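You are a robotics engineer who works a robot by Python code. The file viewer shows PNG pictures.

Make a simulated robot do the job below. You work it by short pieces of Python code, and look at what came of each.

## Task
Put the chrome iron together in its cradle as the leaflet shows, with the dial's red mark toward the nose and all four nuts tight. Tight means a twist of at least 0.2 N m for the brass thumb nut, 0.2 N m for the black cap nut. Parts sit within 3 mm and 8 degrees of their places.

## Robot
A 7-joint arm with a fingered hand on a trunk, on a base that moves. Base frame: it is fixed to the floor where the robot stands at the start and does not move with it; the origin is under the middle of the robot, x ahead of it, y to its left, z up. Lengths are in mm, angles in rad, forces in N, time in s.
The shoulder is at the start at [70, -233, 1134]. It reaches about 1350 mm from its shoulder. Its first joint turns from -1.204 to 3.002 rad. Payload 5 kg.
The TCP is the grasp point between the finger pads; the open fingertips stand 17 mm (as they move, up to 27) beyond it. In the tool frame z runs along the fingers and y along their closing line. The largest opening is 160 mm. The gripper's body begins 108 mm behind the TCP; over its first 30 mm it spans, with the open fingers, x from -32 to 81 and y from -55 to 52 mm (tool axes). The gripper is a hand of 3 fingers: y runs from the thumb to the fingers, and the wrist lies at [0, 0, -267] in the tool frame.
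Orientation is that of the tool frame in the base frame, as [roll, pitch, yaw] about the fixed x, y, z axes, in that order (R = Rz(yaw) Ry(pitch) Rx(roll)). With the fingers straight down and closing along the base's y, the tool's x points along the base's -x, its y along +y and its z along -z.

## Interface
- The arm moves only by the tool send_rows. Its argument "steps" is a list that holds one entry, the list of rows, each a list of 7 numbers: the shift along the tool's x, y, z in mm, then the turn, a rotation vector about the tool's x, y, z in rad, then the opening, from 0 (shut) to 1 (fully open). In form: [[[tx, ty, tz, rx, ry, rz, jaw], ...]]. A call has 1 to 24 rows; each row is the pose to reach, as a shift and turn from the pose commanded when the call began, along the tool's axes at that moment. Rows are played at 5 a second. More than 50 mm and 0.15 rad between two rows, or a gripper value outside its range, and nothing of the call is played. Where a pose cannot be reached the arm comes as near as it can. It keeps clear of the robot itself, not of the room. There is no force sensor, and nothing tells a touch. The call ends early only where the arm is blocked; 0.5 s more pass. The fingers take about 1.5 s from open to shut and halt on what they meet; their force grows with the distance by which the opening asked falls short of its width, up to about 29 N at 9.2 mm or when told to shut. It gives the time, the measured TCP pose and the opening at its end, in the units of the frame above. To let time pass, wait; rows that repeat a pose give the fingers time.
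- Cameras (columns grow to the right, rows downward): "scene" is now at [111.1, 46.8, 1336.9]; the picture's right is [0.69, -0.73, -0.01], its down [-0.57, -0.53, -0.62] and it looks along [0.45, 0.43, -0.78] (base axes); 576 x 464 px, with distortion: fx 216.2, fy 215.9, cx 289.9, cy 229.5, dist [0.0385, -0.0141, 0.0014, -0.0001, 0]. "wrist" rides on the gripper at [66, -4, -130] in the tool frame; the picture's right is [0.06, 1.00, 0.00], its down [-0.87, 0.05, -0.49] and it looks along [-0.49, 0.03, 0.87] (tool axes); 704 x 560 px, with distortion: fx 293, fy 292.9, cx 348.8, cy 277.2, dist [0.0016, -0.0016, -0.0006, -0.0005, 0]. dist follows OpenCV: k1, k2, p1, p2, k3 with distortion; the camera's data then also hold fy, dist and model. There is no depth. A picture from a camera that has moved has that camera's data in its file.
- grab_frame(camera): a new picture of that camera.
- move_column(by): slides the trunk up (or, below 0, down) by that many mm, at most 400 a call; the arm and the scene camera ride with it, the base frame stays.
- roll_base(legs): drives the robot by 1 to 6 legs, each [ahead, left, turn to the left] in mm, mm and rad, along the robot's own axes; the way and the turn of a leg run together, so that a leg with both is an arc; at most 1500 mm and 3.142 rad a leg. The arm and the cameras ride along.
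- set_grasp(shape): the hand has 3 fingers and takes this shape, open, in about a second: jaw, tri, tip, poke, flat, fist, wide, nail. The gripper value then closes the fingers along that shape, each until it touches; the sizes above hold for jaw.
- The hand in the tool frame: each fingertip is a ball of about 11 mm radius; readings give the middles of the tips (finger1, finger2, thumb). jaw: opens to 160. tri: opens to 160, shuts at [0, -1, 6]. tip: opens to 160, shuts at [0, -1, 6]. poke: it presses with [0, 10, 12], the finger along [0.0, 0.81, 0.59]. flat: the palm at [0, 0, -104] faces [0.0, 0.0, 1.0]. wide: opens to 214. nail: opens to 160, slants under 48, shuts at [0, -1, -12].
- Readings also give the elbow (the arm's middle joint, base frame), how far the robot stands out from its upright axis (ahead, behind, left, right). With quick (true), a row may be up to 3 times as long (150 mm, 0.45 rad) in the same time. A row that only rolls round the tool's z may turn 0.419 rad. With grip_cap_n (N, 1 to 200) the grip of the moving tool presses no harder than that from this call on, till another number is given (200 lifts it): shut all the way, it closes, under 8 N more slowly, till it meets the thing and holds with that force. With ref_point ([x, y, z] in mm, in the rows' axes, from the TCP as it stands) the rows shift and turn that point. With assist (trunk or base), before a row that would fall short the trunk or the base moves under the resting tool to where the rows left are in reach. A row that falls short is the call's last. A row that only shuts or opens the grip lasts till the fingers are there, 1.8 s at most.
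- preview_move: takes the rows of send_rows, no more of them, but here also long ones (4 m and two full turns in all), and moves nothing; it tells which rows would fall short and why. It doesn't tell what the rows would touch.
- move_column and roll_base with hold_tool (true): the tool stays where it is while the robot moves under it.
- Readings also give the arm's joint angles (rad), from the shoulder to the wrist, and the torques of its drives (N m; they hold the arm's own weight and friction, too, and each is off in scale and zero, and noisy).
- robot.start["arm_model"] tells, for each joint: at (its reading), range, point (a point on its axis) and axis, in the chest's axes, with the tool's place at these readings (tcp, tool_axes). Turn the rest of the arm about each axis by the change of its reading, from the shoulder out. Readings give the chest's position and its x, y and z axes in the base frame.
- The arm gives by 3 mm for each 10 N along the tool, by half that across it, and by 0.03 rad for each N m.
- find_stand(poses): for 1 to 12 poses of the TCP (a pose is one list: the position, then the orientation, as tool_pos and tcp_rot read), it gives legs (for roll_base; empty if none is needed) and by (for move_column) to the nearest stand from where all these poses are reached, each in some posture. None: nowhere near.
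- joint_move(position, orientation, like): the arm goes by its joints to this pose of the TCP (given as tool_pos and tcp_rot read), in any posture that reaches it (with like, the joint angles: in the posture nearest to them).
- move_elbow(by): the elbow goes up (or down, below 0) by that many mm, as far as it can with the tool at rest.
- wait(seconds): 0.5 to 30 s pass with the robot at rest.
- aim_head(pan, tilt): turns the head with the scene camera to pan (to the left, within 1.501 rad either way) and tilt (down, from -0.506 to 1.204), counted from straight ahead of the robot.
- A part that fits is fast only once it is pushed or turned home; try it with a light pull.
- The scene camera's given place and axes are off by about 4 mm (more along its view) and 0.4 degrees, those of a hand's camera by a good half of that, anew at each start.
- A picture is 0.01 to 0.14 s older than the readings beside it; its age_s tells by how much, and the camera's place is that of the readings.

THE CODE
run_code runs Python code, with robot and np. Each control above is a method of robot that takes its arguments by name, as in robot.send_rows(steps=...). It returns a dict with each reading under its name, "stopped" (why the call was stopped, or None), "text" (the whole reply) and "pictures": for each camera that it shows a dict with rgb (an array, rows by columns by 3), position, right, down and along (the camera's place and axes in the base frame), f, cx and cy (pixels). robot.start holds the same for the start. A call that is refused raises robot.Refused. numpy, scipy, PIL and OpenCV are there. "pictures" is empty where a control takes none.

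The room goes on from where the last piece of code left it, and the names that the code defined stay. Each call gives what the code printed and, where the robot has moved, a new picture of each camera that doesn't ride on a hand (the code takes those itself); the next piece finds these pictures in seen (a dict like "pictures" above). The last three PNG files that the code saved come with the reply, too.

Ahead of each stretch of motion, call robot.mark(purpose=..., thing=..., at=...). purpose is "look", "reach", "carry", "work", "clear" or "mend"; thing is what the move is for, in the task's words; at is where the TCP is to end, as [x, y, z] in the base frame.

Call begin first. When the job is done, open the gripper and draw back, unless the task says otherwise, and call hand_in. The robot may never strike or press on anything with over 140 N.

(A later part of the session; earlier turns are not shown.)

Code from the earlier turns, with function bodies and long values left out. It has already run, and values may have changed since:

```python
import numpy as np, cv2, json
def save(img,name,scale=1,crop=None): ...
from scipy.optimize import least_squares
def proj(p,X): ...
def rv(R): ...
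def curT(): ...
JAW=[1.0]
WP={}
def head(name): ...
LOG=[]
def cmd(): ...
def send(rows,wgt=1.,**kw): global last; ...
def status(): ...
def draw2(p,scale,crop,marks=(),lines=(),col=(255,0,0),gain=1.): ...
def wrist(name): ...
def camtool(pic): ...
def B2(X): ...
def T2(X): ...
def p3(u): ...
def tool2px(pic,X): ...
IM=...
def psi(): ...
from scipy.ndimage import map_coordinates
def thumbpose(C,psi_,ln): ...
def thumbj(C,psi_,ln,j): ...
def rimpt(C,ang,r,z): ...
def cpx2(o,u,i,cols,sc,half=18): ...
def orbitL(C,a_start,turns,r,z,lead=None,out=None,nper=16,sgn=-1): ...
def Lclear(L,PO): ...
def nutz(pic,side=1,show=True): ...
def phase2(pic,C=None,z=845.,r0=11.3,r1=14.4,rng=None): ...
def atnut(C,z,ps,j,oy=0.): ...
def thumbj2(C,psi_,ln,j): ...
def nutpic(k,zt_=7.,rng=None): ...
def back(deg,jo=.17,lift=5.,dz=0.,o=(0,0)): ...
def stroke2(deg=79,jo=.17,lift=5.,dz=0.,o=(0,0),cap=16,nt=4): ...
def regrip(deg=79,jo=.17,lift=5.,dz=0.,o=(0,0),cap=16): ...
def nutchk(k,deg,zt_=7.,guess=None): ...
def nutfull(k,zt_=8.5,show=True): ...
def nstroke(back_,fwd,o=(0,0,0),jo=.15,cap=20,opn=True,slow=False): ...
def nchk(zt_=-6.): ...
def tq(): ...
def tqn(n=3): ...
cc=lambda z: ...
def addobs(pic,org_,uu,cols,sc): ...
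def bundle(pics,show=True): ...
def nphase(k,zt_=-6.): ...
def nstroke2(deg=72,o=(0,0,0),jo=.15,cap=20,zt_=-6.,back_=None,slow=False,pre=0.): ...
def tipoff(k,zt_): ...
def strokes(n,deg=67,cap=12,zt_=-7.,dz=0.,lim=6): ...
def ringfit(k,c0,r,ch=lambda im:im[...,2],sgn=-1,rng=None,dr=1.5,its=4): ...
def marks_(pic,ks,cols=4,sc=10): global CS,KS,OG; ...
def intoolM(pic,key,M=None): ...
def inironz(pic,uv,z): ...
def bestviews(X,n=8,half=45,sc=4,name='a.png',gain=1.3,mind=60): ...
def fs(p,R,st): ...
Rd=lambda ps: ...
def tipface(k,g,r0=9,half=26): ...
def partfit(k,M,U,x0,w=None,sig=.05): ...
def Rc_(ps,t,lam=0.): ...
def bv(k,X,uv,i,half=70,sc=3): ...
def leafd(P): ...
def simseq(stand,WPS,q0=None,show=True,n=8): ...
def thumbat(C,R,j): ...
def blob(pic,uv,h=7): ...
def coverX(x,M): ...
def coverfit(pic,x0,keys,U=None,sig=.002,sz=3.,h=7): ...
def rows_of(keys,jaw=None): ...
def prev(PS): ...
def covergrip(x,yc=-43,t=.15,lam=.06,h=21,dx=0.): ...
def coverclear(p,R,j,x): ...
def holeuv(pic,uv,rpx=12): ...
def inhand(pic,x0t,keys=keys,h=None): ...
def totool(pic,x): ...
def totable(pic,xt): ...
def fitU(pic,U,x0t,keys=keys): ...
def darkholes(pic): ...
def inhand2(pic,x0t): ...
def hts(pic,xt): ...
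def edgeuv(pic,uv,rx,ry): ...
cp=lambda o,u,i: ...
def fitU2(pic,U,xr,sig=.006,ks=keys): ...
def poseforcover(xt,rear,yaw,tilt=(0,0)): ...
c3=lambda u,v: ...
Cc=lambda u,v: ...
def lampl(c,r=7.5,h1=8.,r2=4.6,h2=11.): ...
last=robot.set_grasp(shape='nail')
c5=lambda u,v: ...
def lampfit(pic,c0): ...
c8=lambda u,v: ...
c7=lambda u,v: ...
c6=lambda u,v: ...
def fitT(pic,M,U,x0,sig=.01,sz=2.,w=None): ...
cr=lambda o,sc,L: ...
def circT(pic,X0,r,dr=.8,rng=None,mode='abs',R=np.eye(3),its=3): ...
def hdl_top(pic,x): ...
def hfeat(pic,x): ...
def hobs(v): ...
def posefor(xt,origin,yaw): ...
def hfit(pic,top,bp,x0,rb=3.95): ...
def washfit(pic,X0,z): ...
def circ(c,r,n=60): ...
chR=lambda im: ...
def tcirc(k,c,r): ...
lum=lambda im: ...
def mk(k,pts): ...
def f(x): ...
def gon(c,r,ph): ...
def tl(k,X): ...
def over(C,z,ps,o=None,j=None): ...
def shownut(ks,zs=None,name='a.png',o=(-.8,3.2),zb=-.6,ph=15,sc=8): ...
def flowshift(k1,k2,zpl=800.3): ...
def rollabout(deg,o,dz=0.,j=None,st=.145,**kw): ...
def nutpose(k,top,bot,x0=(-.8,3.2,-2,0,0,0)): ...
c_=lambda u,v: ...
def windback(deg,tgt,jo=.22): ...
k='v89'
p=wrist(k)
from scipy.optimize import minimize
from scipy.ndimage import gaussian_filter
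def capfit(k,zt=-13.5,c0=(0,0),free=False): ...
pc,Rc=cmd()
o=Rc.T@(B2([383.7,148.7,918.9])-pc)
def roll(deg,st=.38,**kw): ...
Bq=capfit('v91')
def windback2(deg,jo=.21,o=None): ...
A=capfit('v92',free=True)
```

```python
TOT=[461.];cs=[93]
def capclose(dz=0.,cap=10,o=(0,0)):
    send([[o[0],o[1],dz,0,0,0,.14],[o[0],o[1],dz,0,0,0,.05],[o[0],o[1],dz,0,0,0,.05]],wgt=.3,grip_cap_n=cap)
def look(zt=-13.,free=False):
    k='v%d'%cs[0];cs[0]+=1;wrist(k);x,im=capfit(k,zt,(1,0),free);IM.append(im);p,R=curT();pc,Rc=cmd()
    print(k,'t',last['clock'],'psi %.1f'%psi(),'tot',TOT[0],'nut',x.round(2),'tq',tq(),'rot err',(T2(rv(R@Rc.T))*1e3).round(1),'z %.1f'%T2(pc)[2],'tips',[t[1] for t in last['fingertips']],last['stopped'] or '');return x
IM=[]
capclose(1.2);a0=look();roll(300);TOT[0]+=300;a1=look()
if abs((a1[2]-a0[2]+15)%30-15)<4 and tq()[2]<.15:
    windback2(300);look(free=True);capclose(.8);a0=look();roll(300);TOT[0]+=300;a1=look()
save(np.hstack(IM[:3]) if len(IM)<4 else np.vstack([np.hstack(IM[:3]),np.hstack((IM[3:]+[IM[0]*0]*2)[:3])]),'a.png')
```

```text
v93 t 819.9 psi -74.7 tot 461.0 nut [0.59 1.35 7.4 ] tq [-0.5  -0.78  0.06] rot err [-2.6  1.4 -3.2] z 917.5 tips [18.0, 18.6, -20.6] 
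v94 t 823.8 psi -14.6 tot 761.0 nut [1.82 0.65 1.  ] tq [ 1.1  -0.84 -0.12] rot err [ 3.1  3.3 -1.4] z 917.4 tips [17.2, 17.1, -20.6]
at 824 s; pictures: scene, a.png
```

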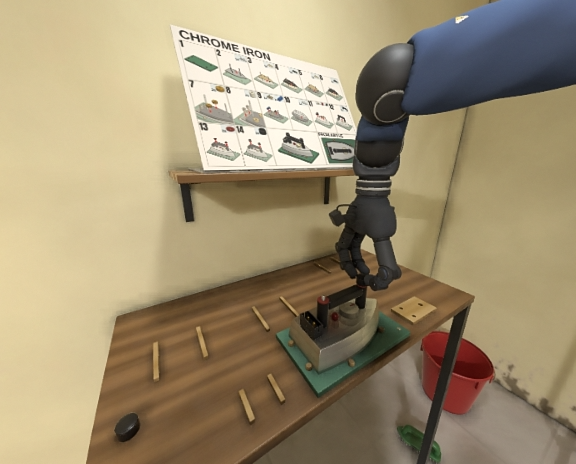

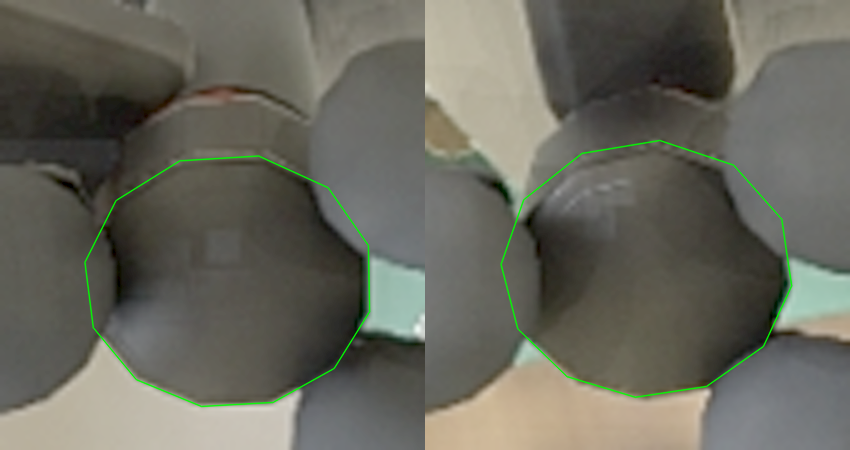

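```python
IM=[];windback2(300);x=look(free=True)
shownut(['v92','v95'],[6.5,5.2],o=(.7,-.4),zb=1.5,name='b.png')
def washarc(k,z):
    # outermost red edge along tool x, as the centre of an 11 mm circle at tool depth z
    im=WP[k]['rgb'].astype(float);out=[]
    for y in (-2,-1,0,1,2):
        xs=np.arange(8,18,.05);uv=tool2px(k,np.c_[xs,np.full(len(xs),y),np.full(len(xs),z)]);v=map_coordinates(im[...,0]-im[...,1],[uv[:,1],uv[:,0]],order=3);w=np.clip(v-v.max()*.5,0,None);out.append((w*xs).sum()/w.sum())
    return np.round(out,2)
print(washarc('v89',9),washarc('v92',8.9),washarc('v95',7.5))
```

```text
v95 t 828.4 psi -74.7 tot 761.0 nut [ 0.97 -0.85 28.65] tq [-0.16 -0.08 -0.12] rot err [ 1.7  3.6 -3.4] z 917.4 tips [26.4, 27.5, -28.2] 
[11.28 11.23 11.02 10.83 10.58] [11.71 11.81 11.86 11.91 10.73] [11.67 11.09 10.94 11.87 11.52]
at 828 s; pictures: scene, b.png
```

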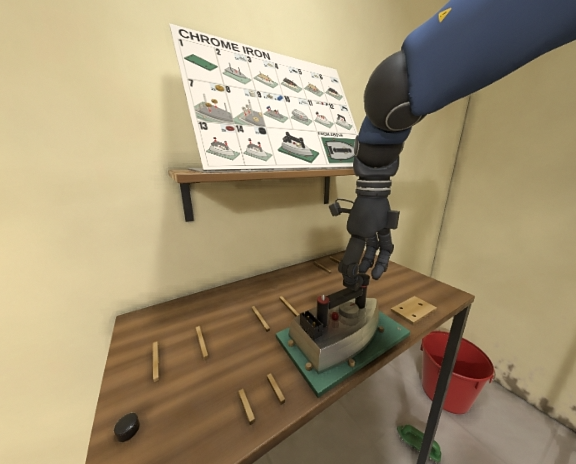

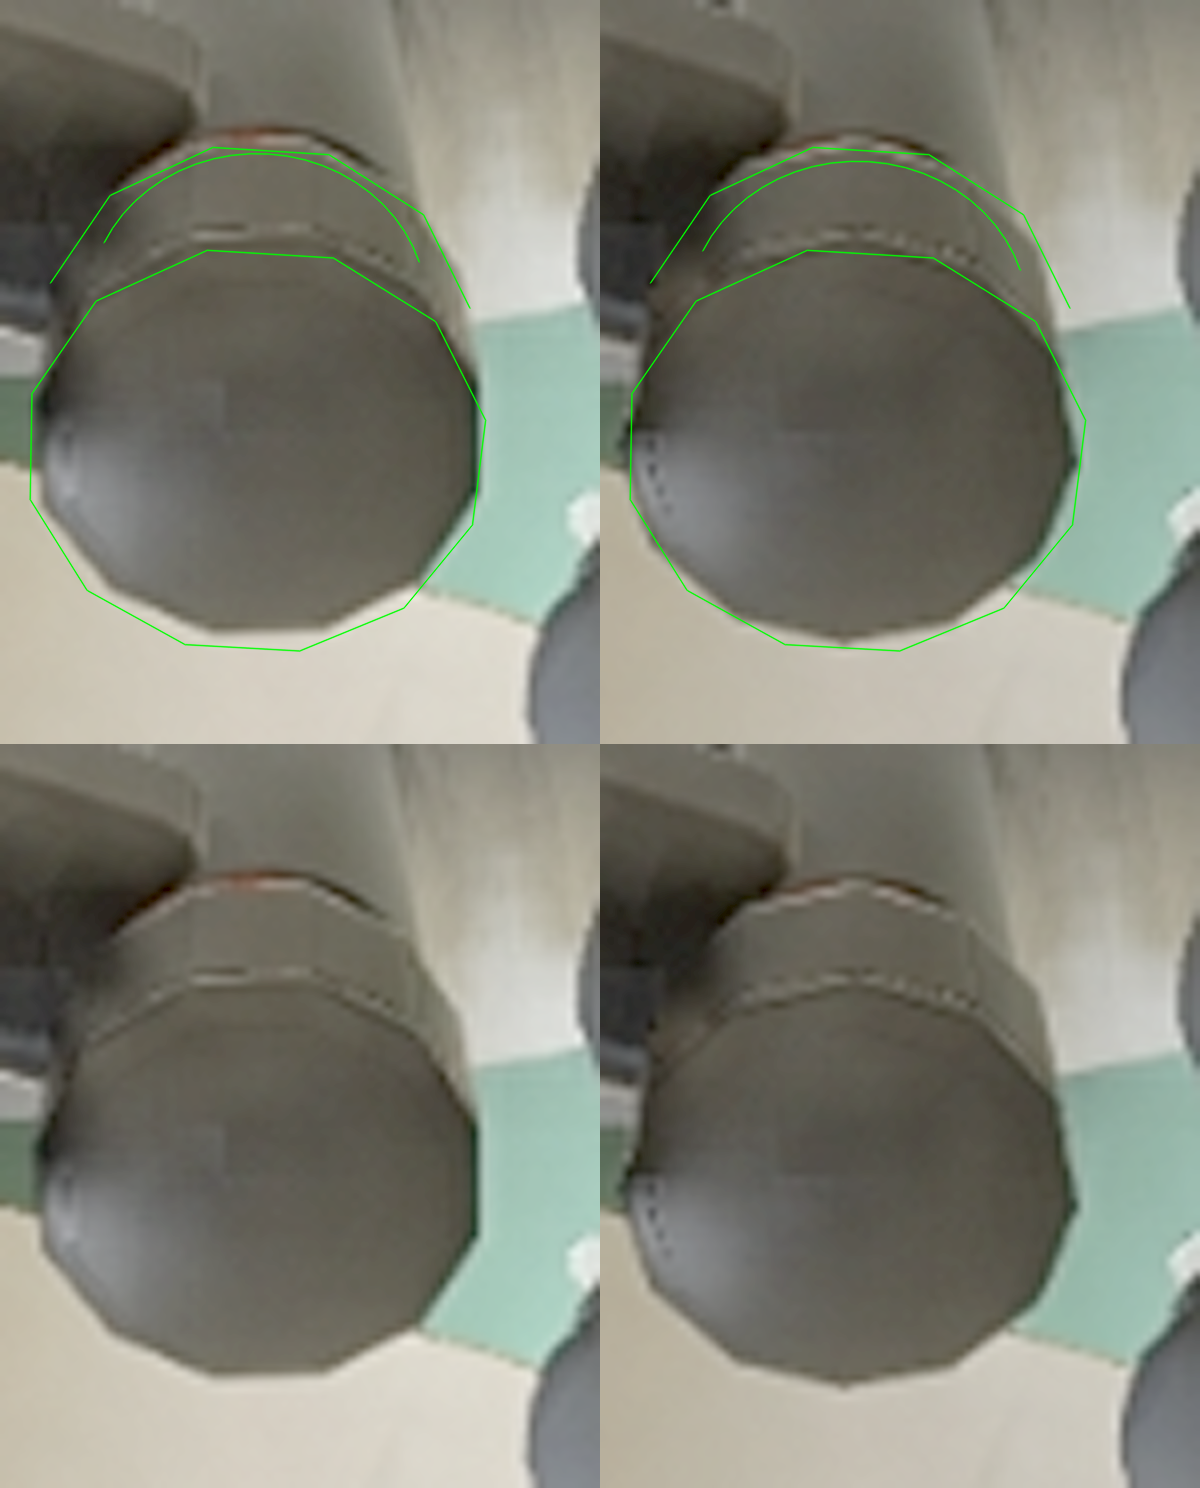

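```python
def pshift(k1,k2,box):
    x0,y0,x1,y1=box;g1,g2=[np.log(cv2.cvtColor(WP[k]['rgb'],cv2.COLOR_RGB2GRAY).astype(float)+12) for k in (k1,k2)];g1=gaussian_filter(g1,.8);g2=gaussian_filter(g2,.8)
    yy,xx=np.mgrid[y0:y1,x0:x1]
    f=lambda d:(map_coordinates(g2,[yy+d[1],xx+d[0]],order=3)-g1[yy,xx]-d[2]).ravel()
    return least_squares(f,[0.01,0.01,0],loss='soft_l1',f_scale=.03).x[:2].round(2)
for k in ('v89','v92','v95'):
    print(k,'handle',pshift('v92',k,(312,212,343,233)),'fit',[capfit(k,zt,(1,0),True)[0].round(2) for zt in (-13.5,-12)])
save(np.hstack([draw2(WP[k],3,(230,120,430,340),gain=1.8) for k in ('v89','v92')]),'a.png')
save(np.hstack([draw2(WP[k],7,(310,205,378,300),gain=2.2) for k in ('v89','v92','v95')]),'b.png')
h=head('h58');uv=proj(h,B2([384,148,920]));save(draw2(h,14,(uv[0]-55,uv[1]-25,uv[0]+25,uv[1]+35),gain=1.8),'c.png')
```

```text
v89 handle [-3.3   1.28] fit [array([ 0.72, -1.93, 23.29]), array([-0.03, -1.88, 24.13])]
v92 handle [0. 0.] fit [array([ 1.64, -0.34,  8.65]), array([ 0.89, -0.24, 10.26])]
v95 handle [-1.    0.84] fit [array([ 1.24, -0.89, 28.49]), array([ 0.44, -0.81, 29.22])]
at 828 s; pictures: a.png, b.png, c.png
```

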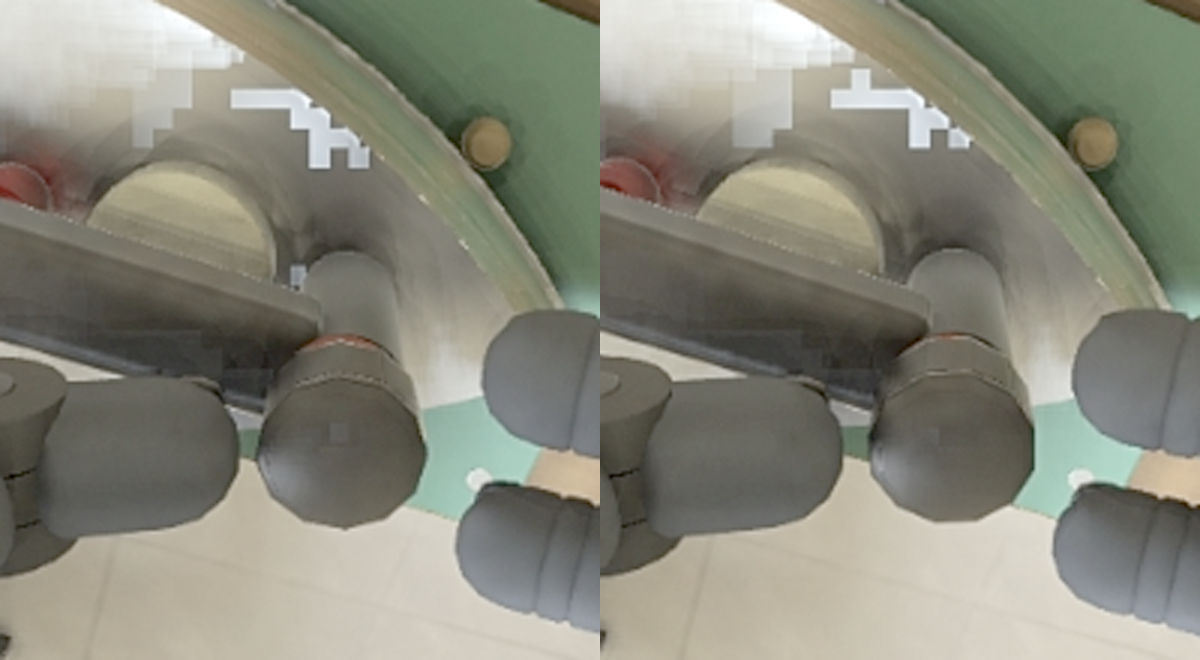

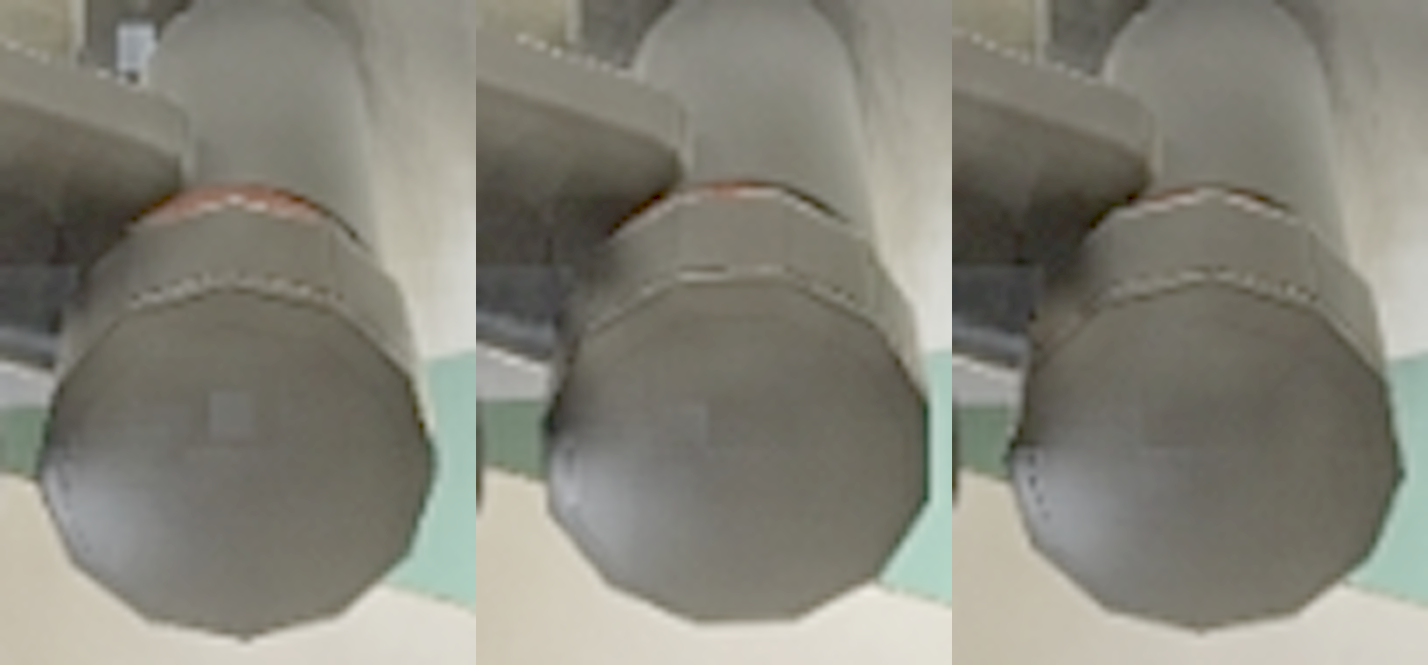

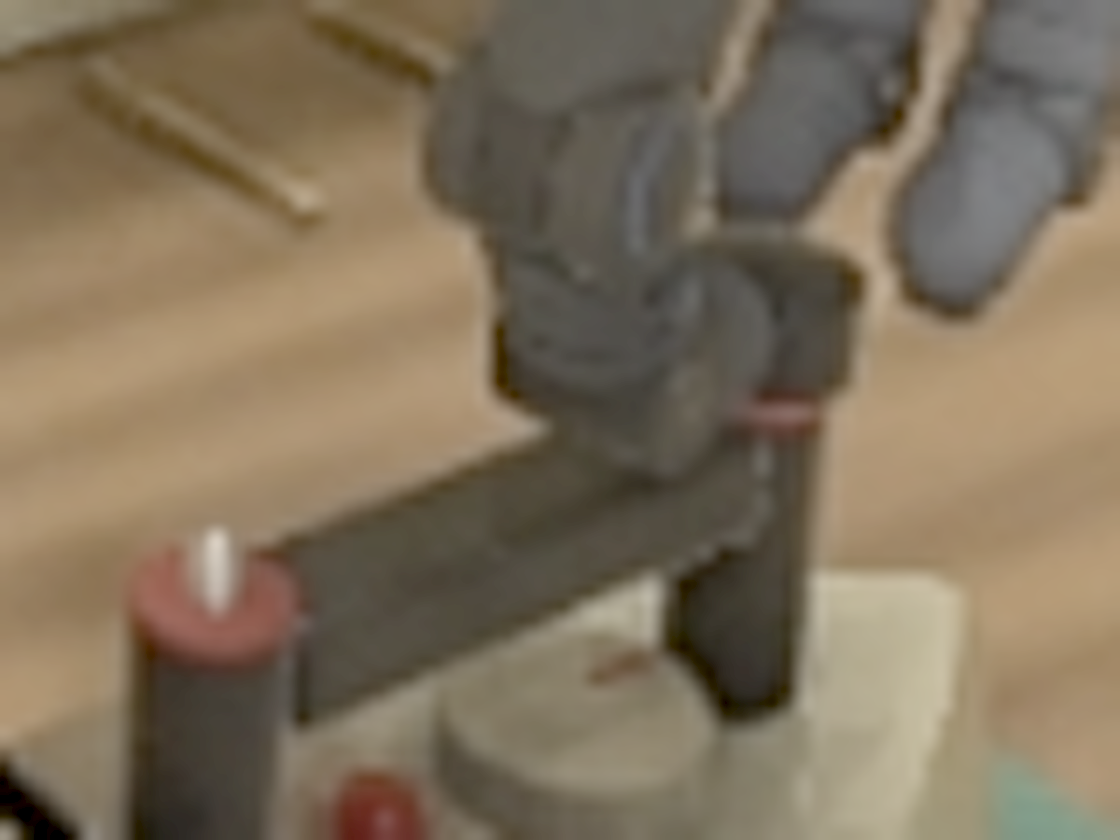

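```python
IM=[]
# turn 18 deg forward while closing, so that the thumb meets a flat; the tool axis goes to the stud
send([[0,-.2,0,0,0,.14,.18],[0,-.3,0,0,0,.28,.15],[0,-.3,0,0,0,.28,.05],[0,-.3,0,0,0,.28,.05],[0,-.3,.9,0,0,.28,.05]],wgt=.3,grip_cap_n=12)
look(-12.5)
for d in (95,95,94):
    roll(d);TOT[0]+=d;look(-12.5)
save(np.vstack([np.hstack(IM[:2]),np.hstack(IM[2:])]),'a.png')
```

```text
v96 t 830.4 psi -90.6 tot 761.0 nut [ 1.    1.17 11.  ] tq [-0.61 -1.13  0.05] rot err [ 0.5 -0.8 -1.5] z 916.4 tips [18.0, 18.4, -21.0] 
v97 t 833.3 psi 174.4 tot 856.0 nut [ 1.85  1.09 11.01] tq [-0.08  1.07 -0.2 ] rot err [-1.  -0.1 -0.2] z 916.4 tips [18.0, 17.6, -20.9] 
v98 t 835.0 psi 79.7 tot 951.0 nut [2.62 0.61 6.39] tq [ 0.61 -0.17 -0.16] rot err [ 0.3 -0.5  3.7] z 916.4 tips [18.3, 15.9, -20.9] 
v99 t 836.6 psi -14.5 tot 1045.0 nut [2.82 0.62 7.4 ] tq [ 1.66 -0.23 -0.27] rot err [-0.3 -1.  -0. ] z 916.5 tips [18.3, 15.9, -20.9]
at 837 s; pictures: scene, a.png
```

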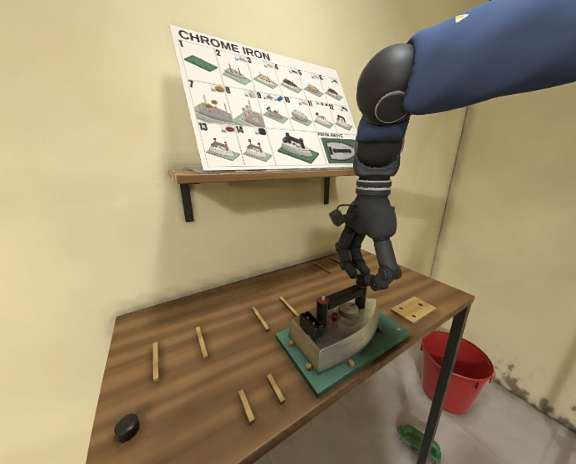

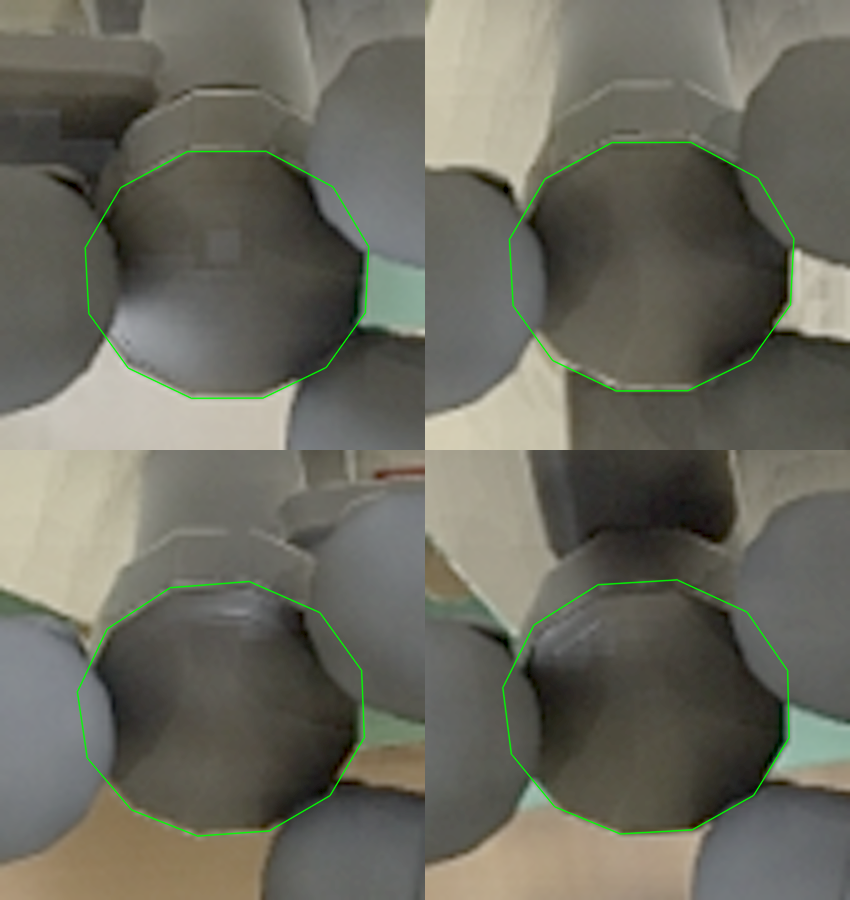

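```python
IM=[];windback2(300,o=(0,0,.8));x=look(-12.5,free=True);k='v%d'%(cs[0]-1)
print(k,'handle',pshift('v92',k,(312,212,343,233)),'fit',[capfit(k,zt,(1,0),True)[0].round(2) for zt in (-13.5,-12)],T2(cmd()[0]))
save(np.hstack([draw2(WP[kk],7,(310,205,378,300),gain=2.2) for kk in ('v92','v95',k)]),'b.png')
h=head('h59');uv=proj(h,B2([384,148,920]));save(np.hstack([draw2(WP[kk],12,(uv[0]-25,uv[1]-20,uv[0]+22,uv[1]+25),gain=1.8) for kk in ('h58','h59')]),'c.png')
```

```text
v100 t 841.1 psi -74.5 tot 1045.0 nut [ 0.19 -0.69  4.17] tq [-0.09  0.01 -0.09] rot err [ 1.2 -1.5  0.3] z 915.8 tips [27.2, 26.6, -29.0] 
v100 handle [-1.    2.03] fit [array([ 0.72, -0.68,  5.17]), array([-0.07, -0.65,  4.05])] [383.771 149.026 915.759]
at 841 s; pictures: scene, b.png, c.png
```

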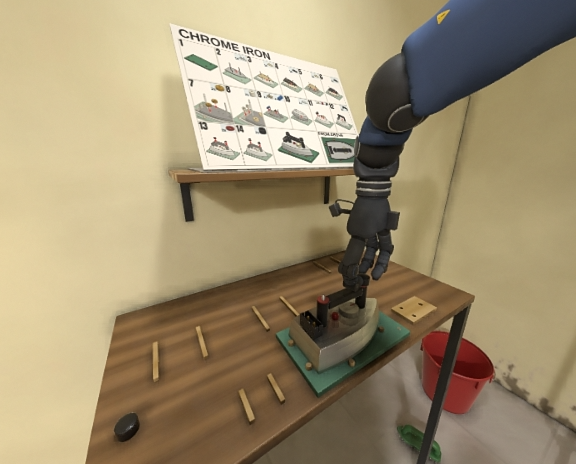

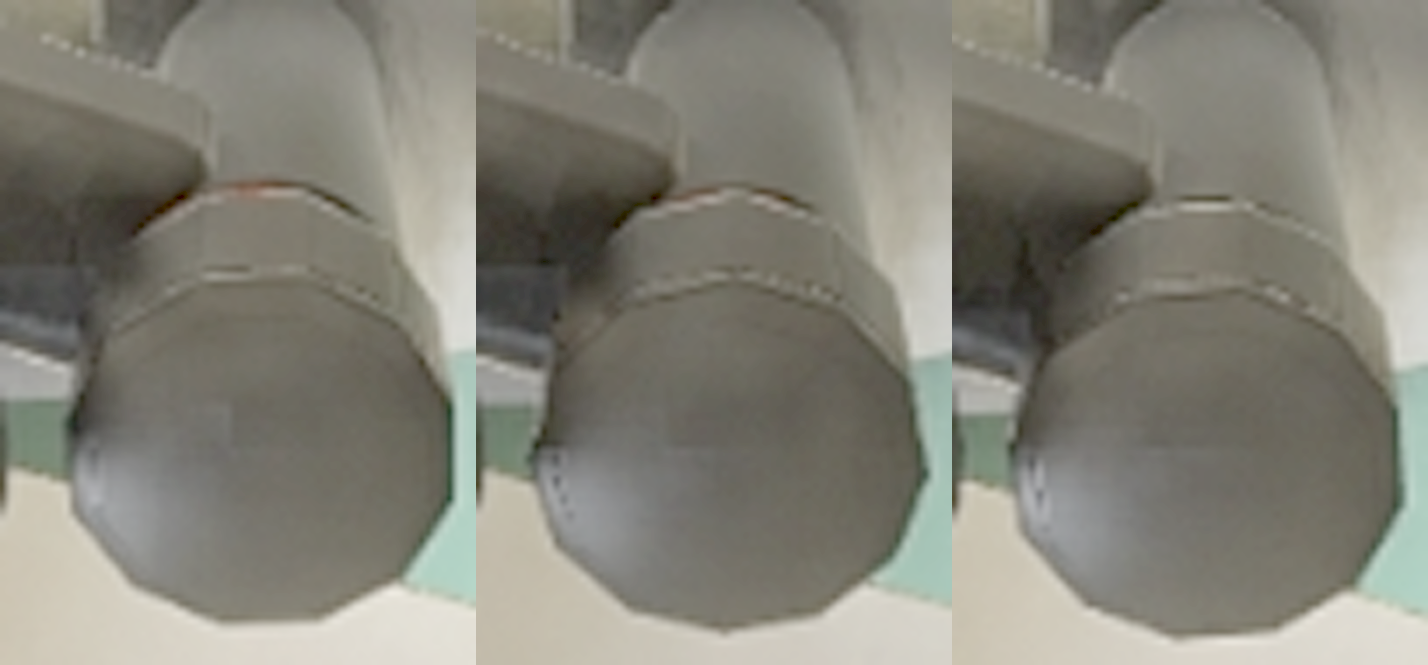

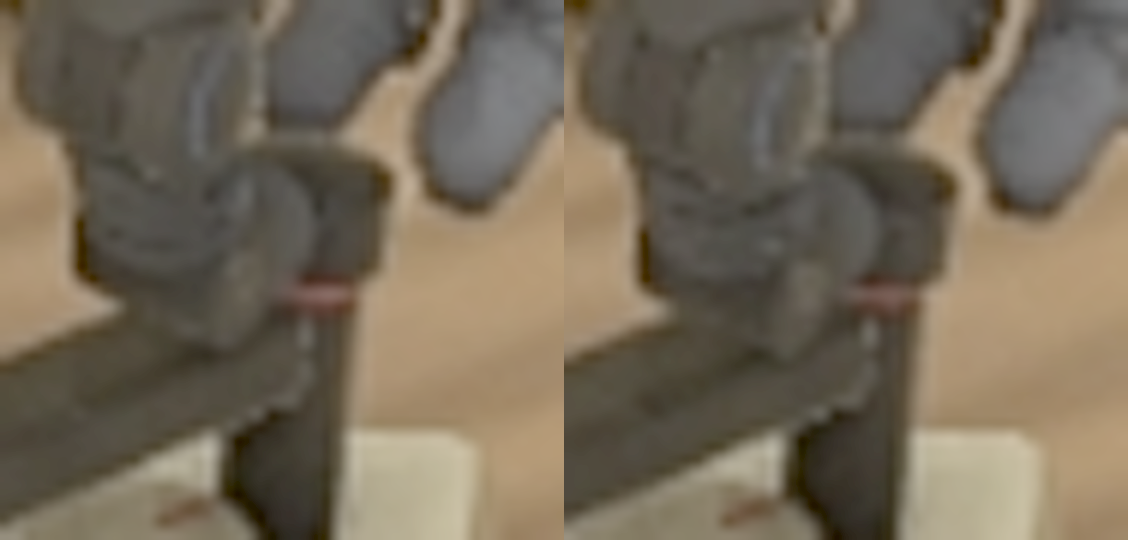

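```python
def redstrip(k,C=(384,148,912)):
    p=WP[k];uv=proj(WP['h58'],B2(list(C)));u=np.round(uv).astype(int);im=(p['rgb'].astype(float)/255)**2.2
    r=(im[...,0]-im[...,1]*1.08)[u[1]-4:u[1]+7,u[0]-4:u[0]+7];return np.clip(r,0,None).sum(0).round(3)
print(redstrip('h58'),redstrip('h59'),sep='\n')
IM=[]
send([[0,0,0,0,0,.0,.14],[0,0,0,0,0,0,.05],[0,0,0,0,0,0,.05]],wgt=.3,grip_cap_n=11)
a0=look(-12.5)
for d in (150,150):
    roll(d);TOT[0]+=d;a1=look(-12.5)
    if tq()[2]>.1 or abs((a1[2]-a0[2]+15)%30-15)>7:break
    a0=a1
save(np.hstack(IM),'a.png')
```

```text
[0.032 0.031 0.042 0.062 0.082 0.092 0.11  0.116 0.221 0.532 0.739]
[0.03  0.028 0.033 0.045 0.062 0.069 0.079 0.082 0.183 0.472 0.694]
v101 t 842.8 psi -74.6 tot 1045.0 nut [0.66 1.64 2.93] tq [-0.54 -0.74 -0.03] rot err [ 1.4 -1.8 -1.6] z 915.9 tips [17.0, 17.9, -20.0] 
v102 t 845.4 psi 135.3 tot 1195.0 nut [1.53 1.81 1.6 ] tq [ 0.68  1.5  -0.24] rot err [ 0.8 -6.3 -2.5] z 915.9 tips [17.0, 17.2, -20.0] 
v103 t 847.6 psi -14.8 tot 1345.0 nut [1.89 0.96 2.71] tq [ 1.07 -0.84  0.03] rot err [ 1.2 -1.9 -3.5] z 915.9 tips [17.0, 17.2, -20.0]
at 848 s; pictures: scene, a.png
```

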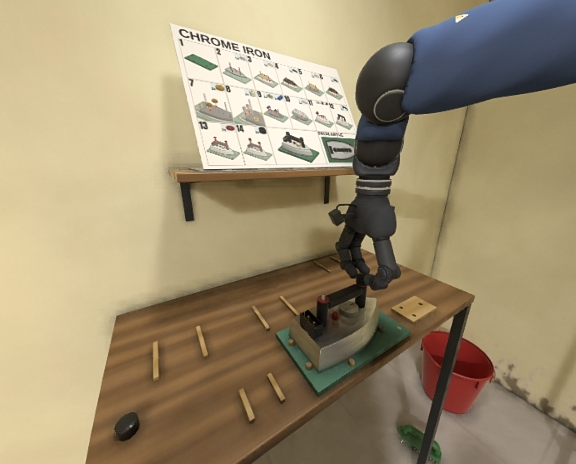

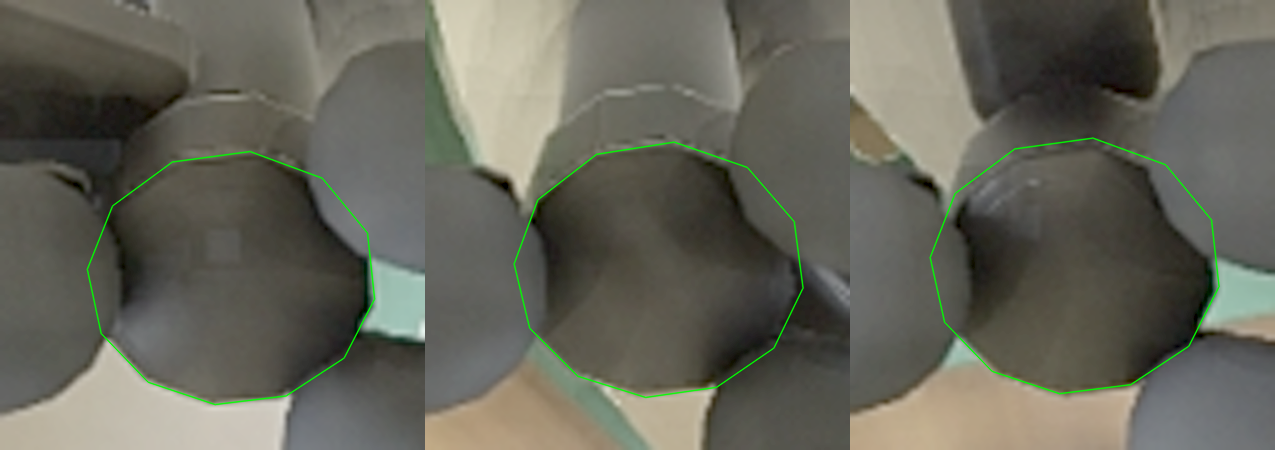

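```python
IM=[];windback2(300,o=(0,0,.6));x=look(-12.5,free=True);k='v%d'%(cs[0]-1)
def height(k):
    s=pshift('v92',k,(312,212,343,233));x=(capfit(k,-13.5,(1,0),True)[0][0]+capfit(k,-12,(1,0),True)[0][0]+.8)/2
    return round((x+s[1]*.47+(918.9-T2(cmd()[0])[2])*.17-1.64)/.56,2)
print('sunk since v92',height(k))
h=head('h60');print(redstrip('h60'))
uv=proj(h,B2([384,148,920]));save(np.hstack([draw2(WP[kk],10,(uv[0]-25,uv[1]-20,uv[0]+22,uv[1]+25),gain=1.8) for kk in ('h58','h59','h60')]),'c.png')
save(np.hstack([draw2(WP[kk],7,(310,205,378,300),gain=2.2) for kk in ('v95','v100',k)]),'b.png')
```

```text
v104 t 852.3 psi -74.6 tot 1345.0 nut [0.62 0.5  2.57] tq [-0.27 -0.01 -0.08] rot err [ 1.4 -1.2 -0. ] z 915.2 tips [27.2, 26.4, -29.2] 
sunk since v92 1.99
[0.026 0.024 0.025 0.028 0.031 0.042 0.049 0.08  0.241 0.525 0.729]
at 852 s; pictures: scene, c.png, b.png
```

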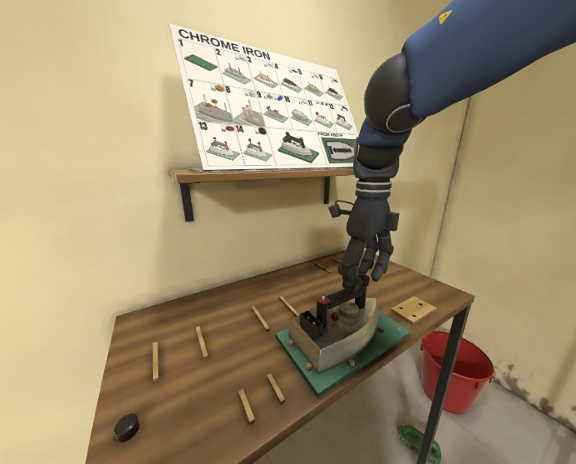

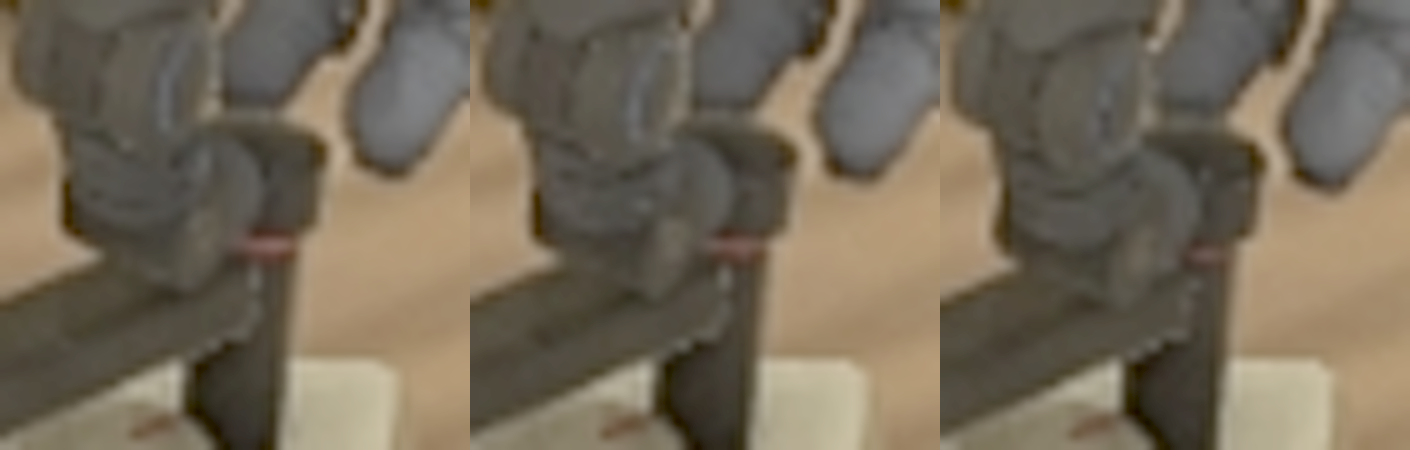

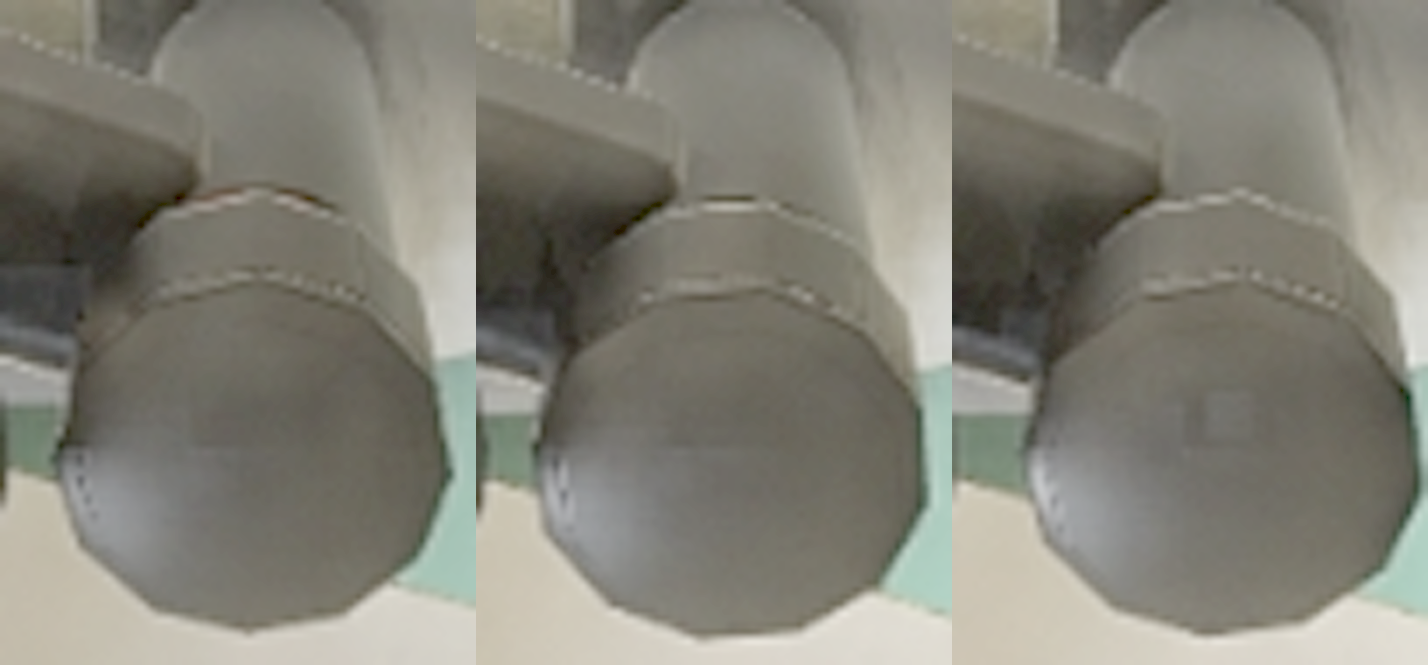

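```python
IM=[]
send([[0,0,0,0,0,.0,.14],[0,0,0,0,0,0,.05],[0,0,0,0,0,0,.05]],wgt=.3,grip_cap_n=12)
a0=look(-12.)
for d in (75,75,75,75):
    roll(d);TOT[0]+=d;a1=look(-12.)
    if tq()[2]>.12 or abs((a1[2]-a0[2]+15)%30-15)>6:break
    a0=a1
def grid(L,n=3): L=L+[L[0]*0]*(-len(L)%n);return np.vstack([np.hstack(L[i:i+n]) for i in range(0,len(L),n)])
save(grid(IM),'a.png')
```

```text
v105 t 854.3 psi -74.6 tot 1345.0 nut [0.11 1.43 1.8 ] tq [-0.08 -0.35 -0.15] rot err [-2.2 -3.4 -1.6] z 915.3 tips [17.1, 18.5, -20.8] 
v106 t 855.8 psi -149.8 tot 1420.0 nut [ 0.75  1.08 29.  ] tq [-0.32  0.5  -0.28] rot err [-0.7 -3.9 -3.8] z 915.4 tips [17.1, 18.5, -20.8] 
v107 t 857.6 psi 135.4 tot 1495.0 nut [ 1.47  1.14 23.32] tq [ 0.18  0.59 -0.17] rot err [ 3.2 -4.4 -2.2] z 915.6 tips [17.1, 17.0, -20.8] 
v108 t 859.1 psi 60.5 tot 1570.0 nut [ 2.09  0.45 14.6 ] tq [1.6  0.78 0.02] rot err [ 0.3 -4.2 -1.2] z 915.8 tips [16.9, 16.0, -20.8]
at 859 s; pictures: scene, a.png
```

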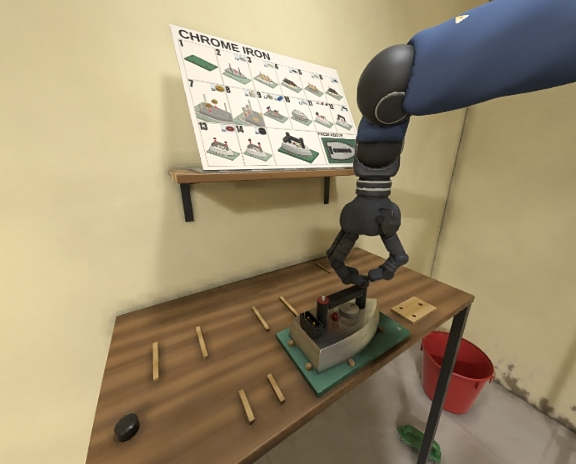

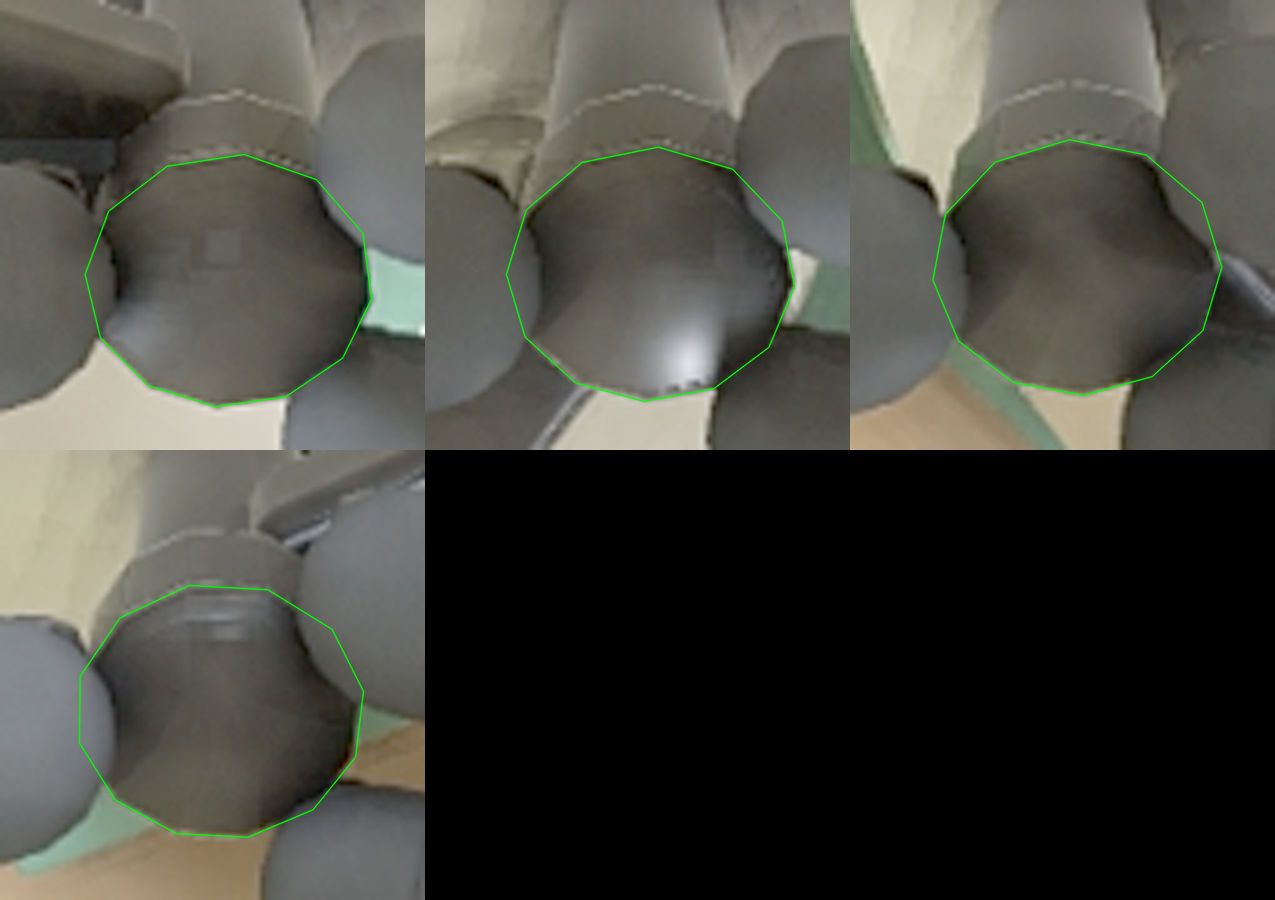

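```python
IM=[]
roll(70);TOT[0]+=70;a1=look(-11.5);status()
save(np.hstack([draw2(WP[kk],7,(305,205,390,305),gain=2.) for kk in ('v108','v%d'%(cs[0]-1))]),'a.png')
```

```text
v109 t 860.5 psi -9.4 tot 1640.0 nut [ 0.64  0.52 11.  ] tq [-0.11 -2.18 -0.25] rot err [1.4 0.5 0.7] z 915.9 tips [15.1, 19.1, -20.8] 
t 860.5 tcp [382.2 149.1 920.3] z [-0.004 -0.002 -1.   ] y [ 0.986 -0.164 -0.004] meas-cmd [-1.7  0.2  4.4] [1.4 0.5 0.7] open 16.3 
   q [2.525, 0.375, -1.904, 2.025, -1.213, 0.806, 2.529] tq [31.76, 0.4, 9.99, -11.21, -0.11, -2.18, -0.25] clear 100
at 861 s; pictures: scene, a.png
```

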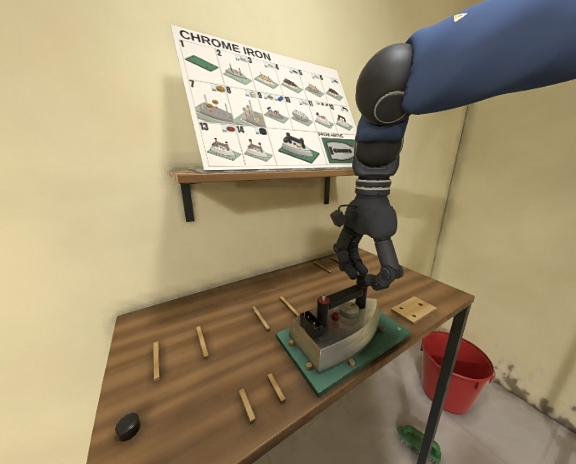

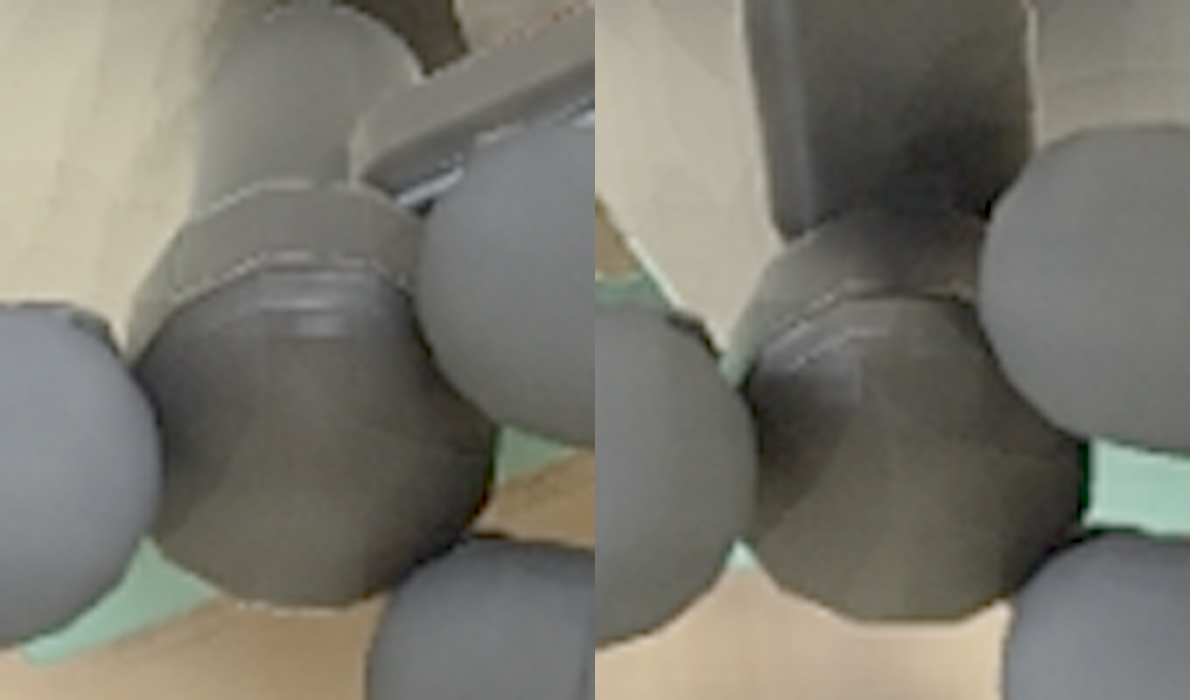

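```python
for i in range(-6,0): LOG[i]=LOG[i][:4]+(.001,)
print(T2(cmd()[0]))
IM=[];windback2(295,o=(0,0,1.8));x=look(-14,free=True);k='v%d'%(cs[0]-1);status()
print('sunk since v92',height(k))
h=head('h61');print(redstrip('h61'))
uv=proj(h,B2([384,148,920]));save(np.hstack([draw2(WP[kk],10,(uv[0]-25,uv[1]-20,uv[0]+22,uv[1]+25),gain=1.8) for kk in ('h59','h60','h61')]),'c.png')
save(np.hstack([draw2(WP[kk],7,(310,205,378,300),gain=2.2) for kk in ('v100','v104',k)]),'b.png')
```

```text
[383.933 148.936 915.813]
v110 t 868.5 psi -74.5 tot 1640.0 nut [1.   0.18 2.95] tq [-0.16 -0.01 -0.15] rot err [ 1.3 -3.9  0.2] z 914.1 tips [27.1, 28.0, -28.5] 
t 868.5 tcp [383.4 148.9 914.3] z [ 0.001 -0.002 -1.   ] y [ 0.268 -0.964  0.003] meas-cmd [-0.4 -0.2  0.2] [ 1.3 -3.9  0.2] open 34.0 
   q [2.845, 0.206, -2.351, 2.066, -0.611, 0.911, -2.449] tq [30.31, 3.92, 8.43, -12.75, -0.16, -0.01, -0.15] clear 87 
sunk since v92 2.43
[0.032 0.024 0.026 0.025 0.032 0.034 0.042 0.057 0.15  0.416 0.658]
at 868 s; pictures: scene, c.png, b.png
```

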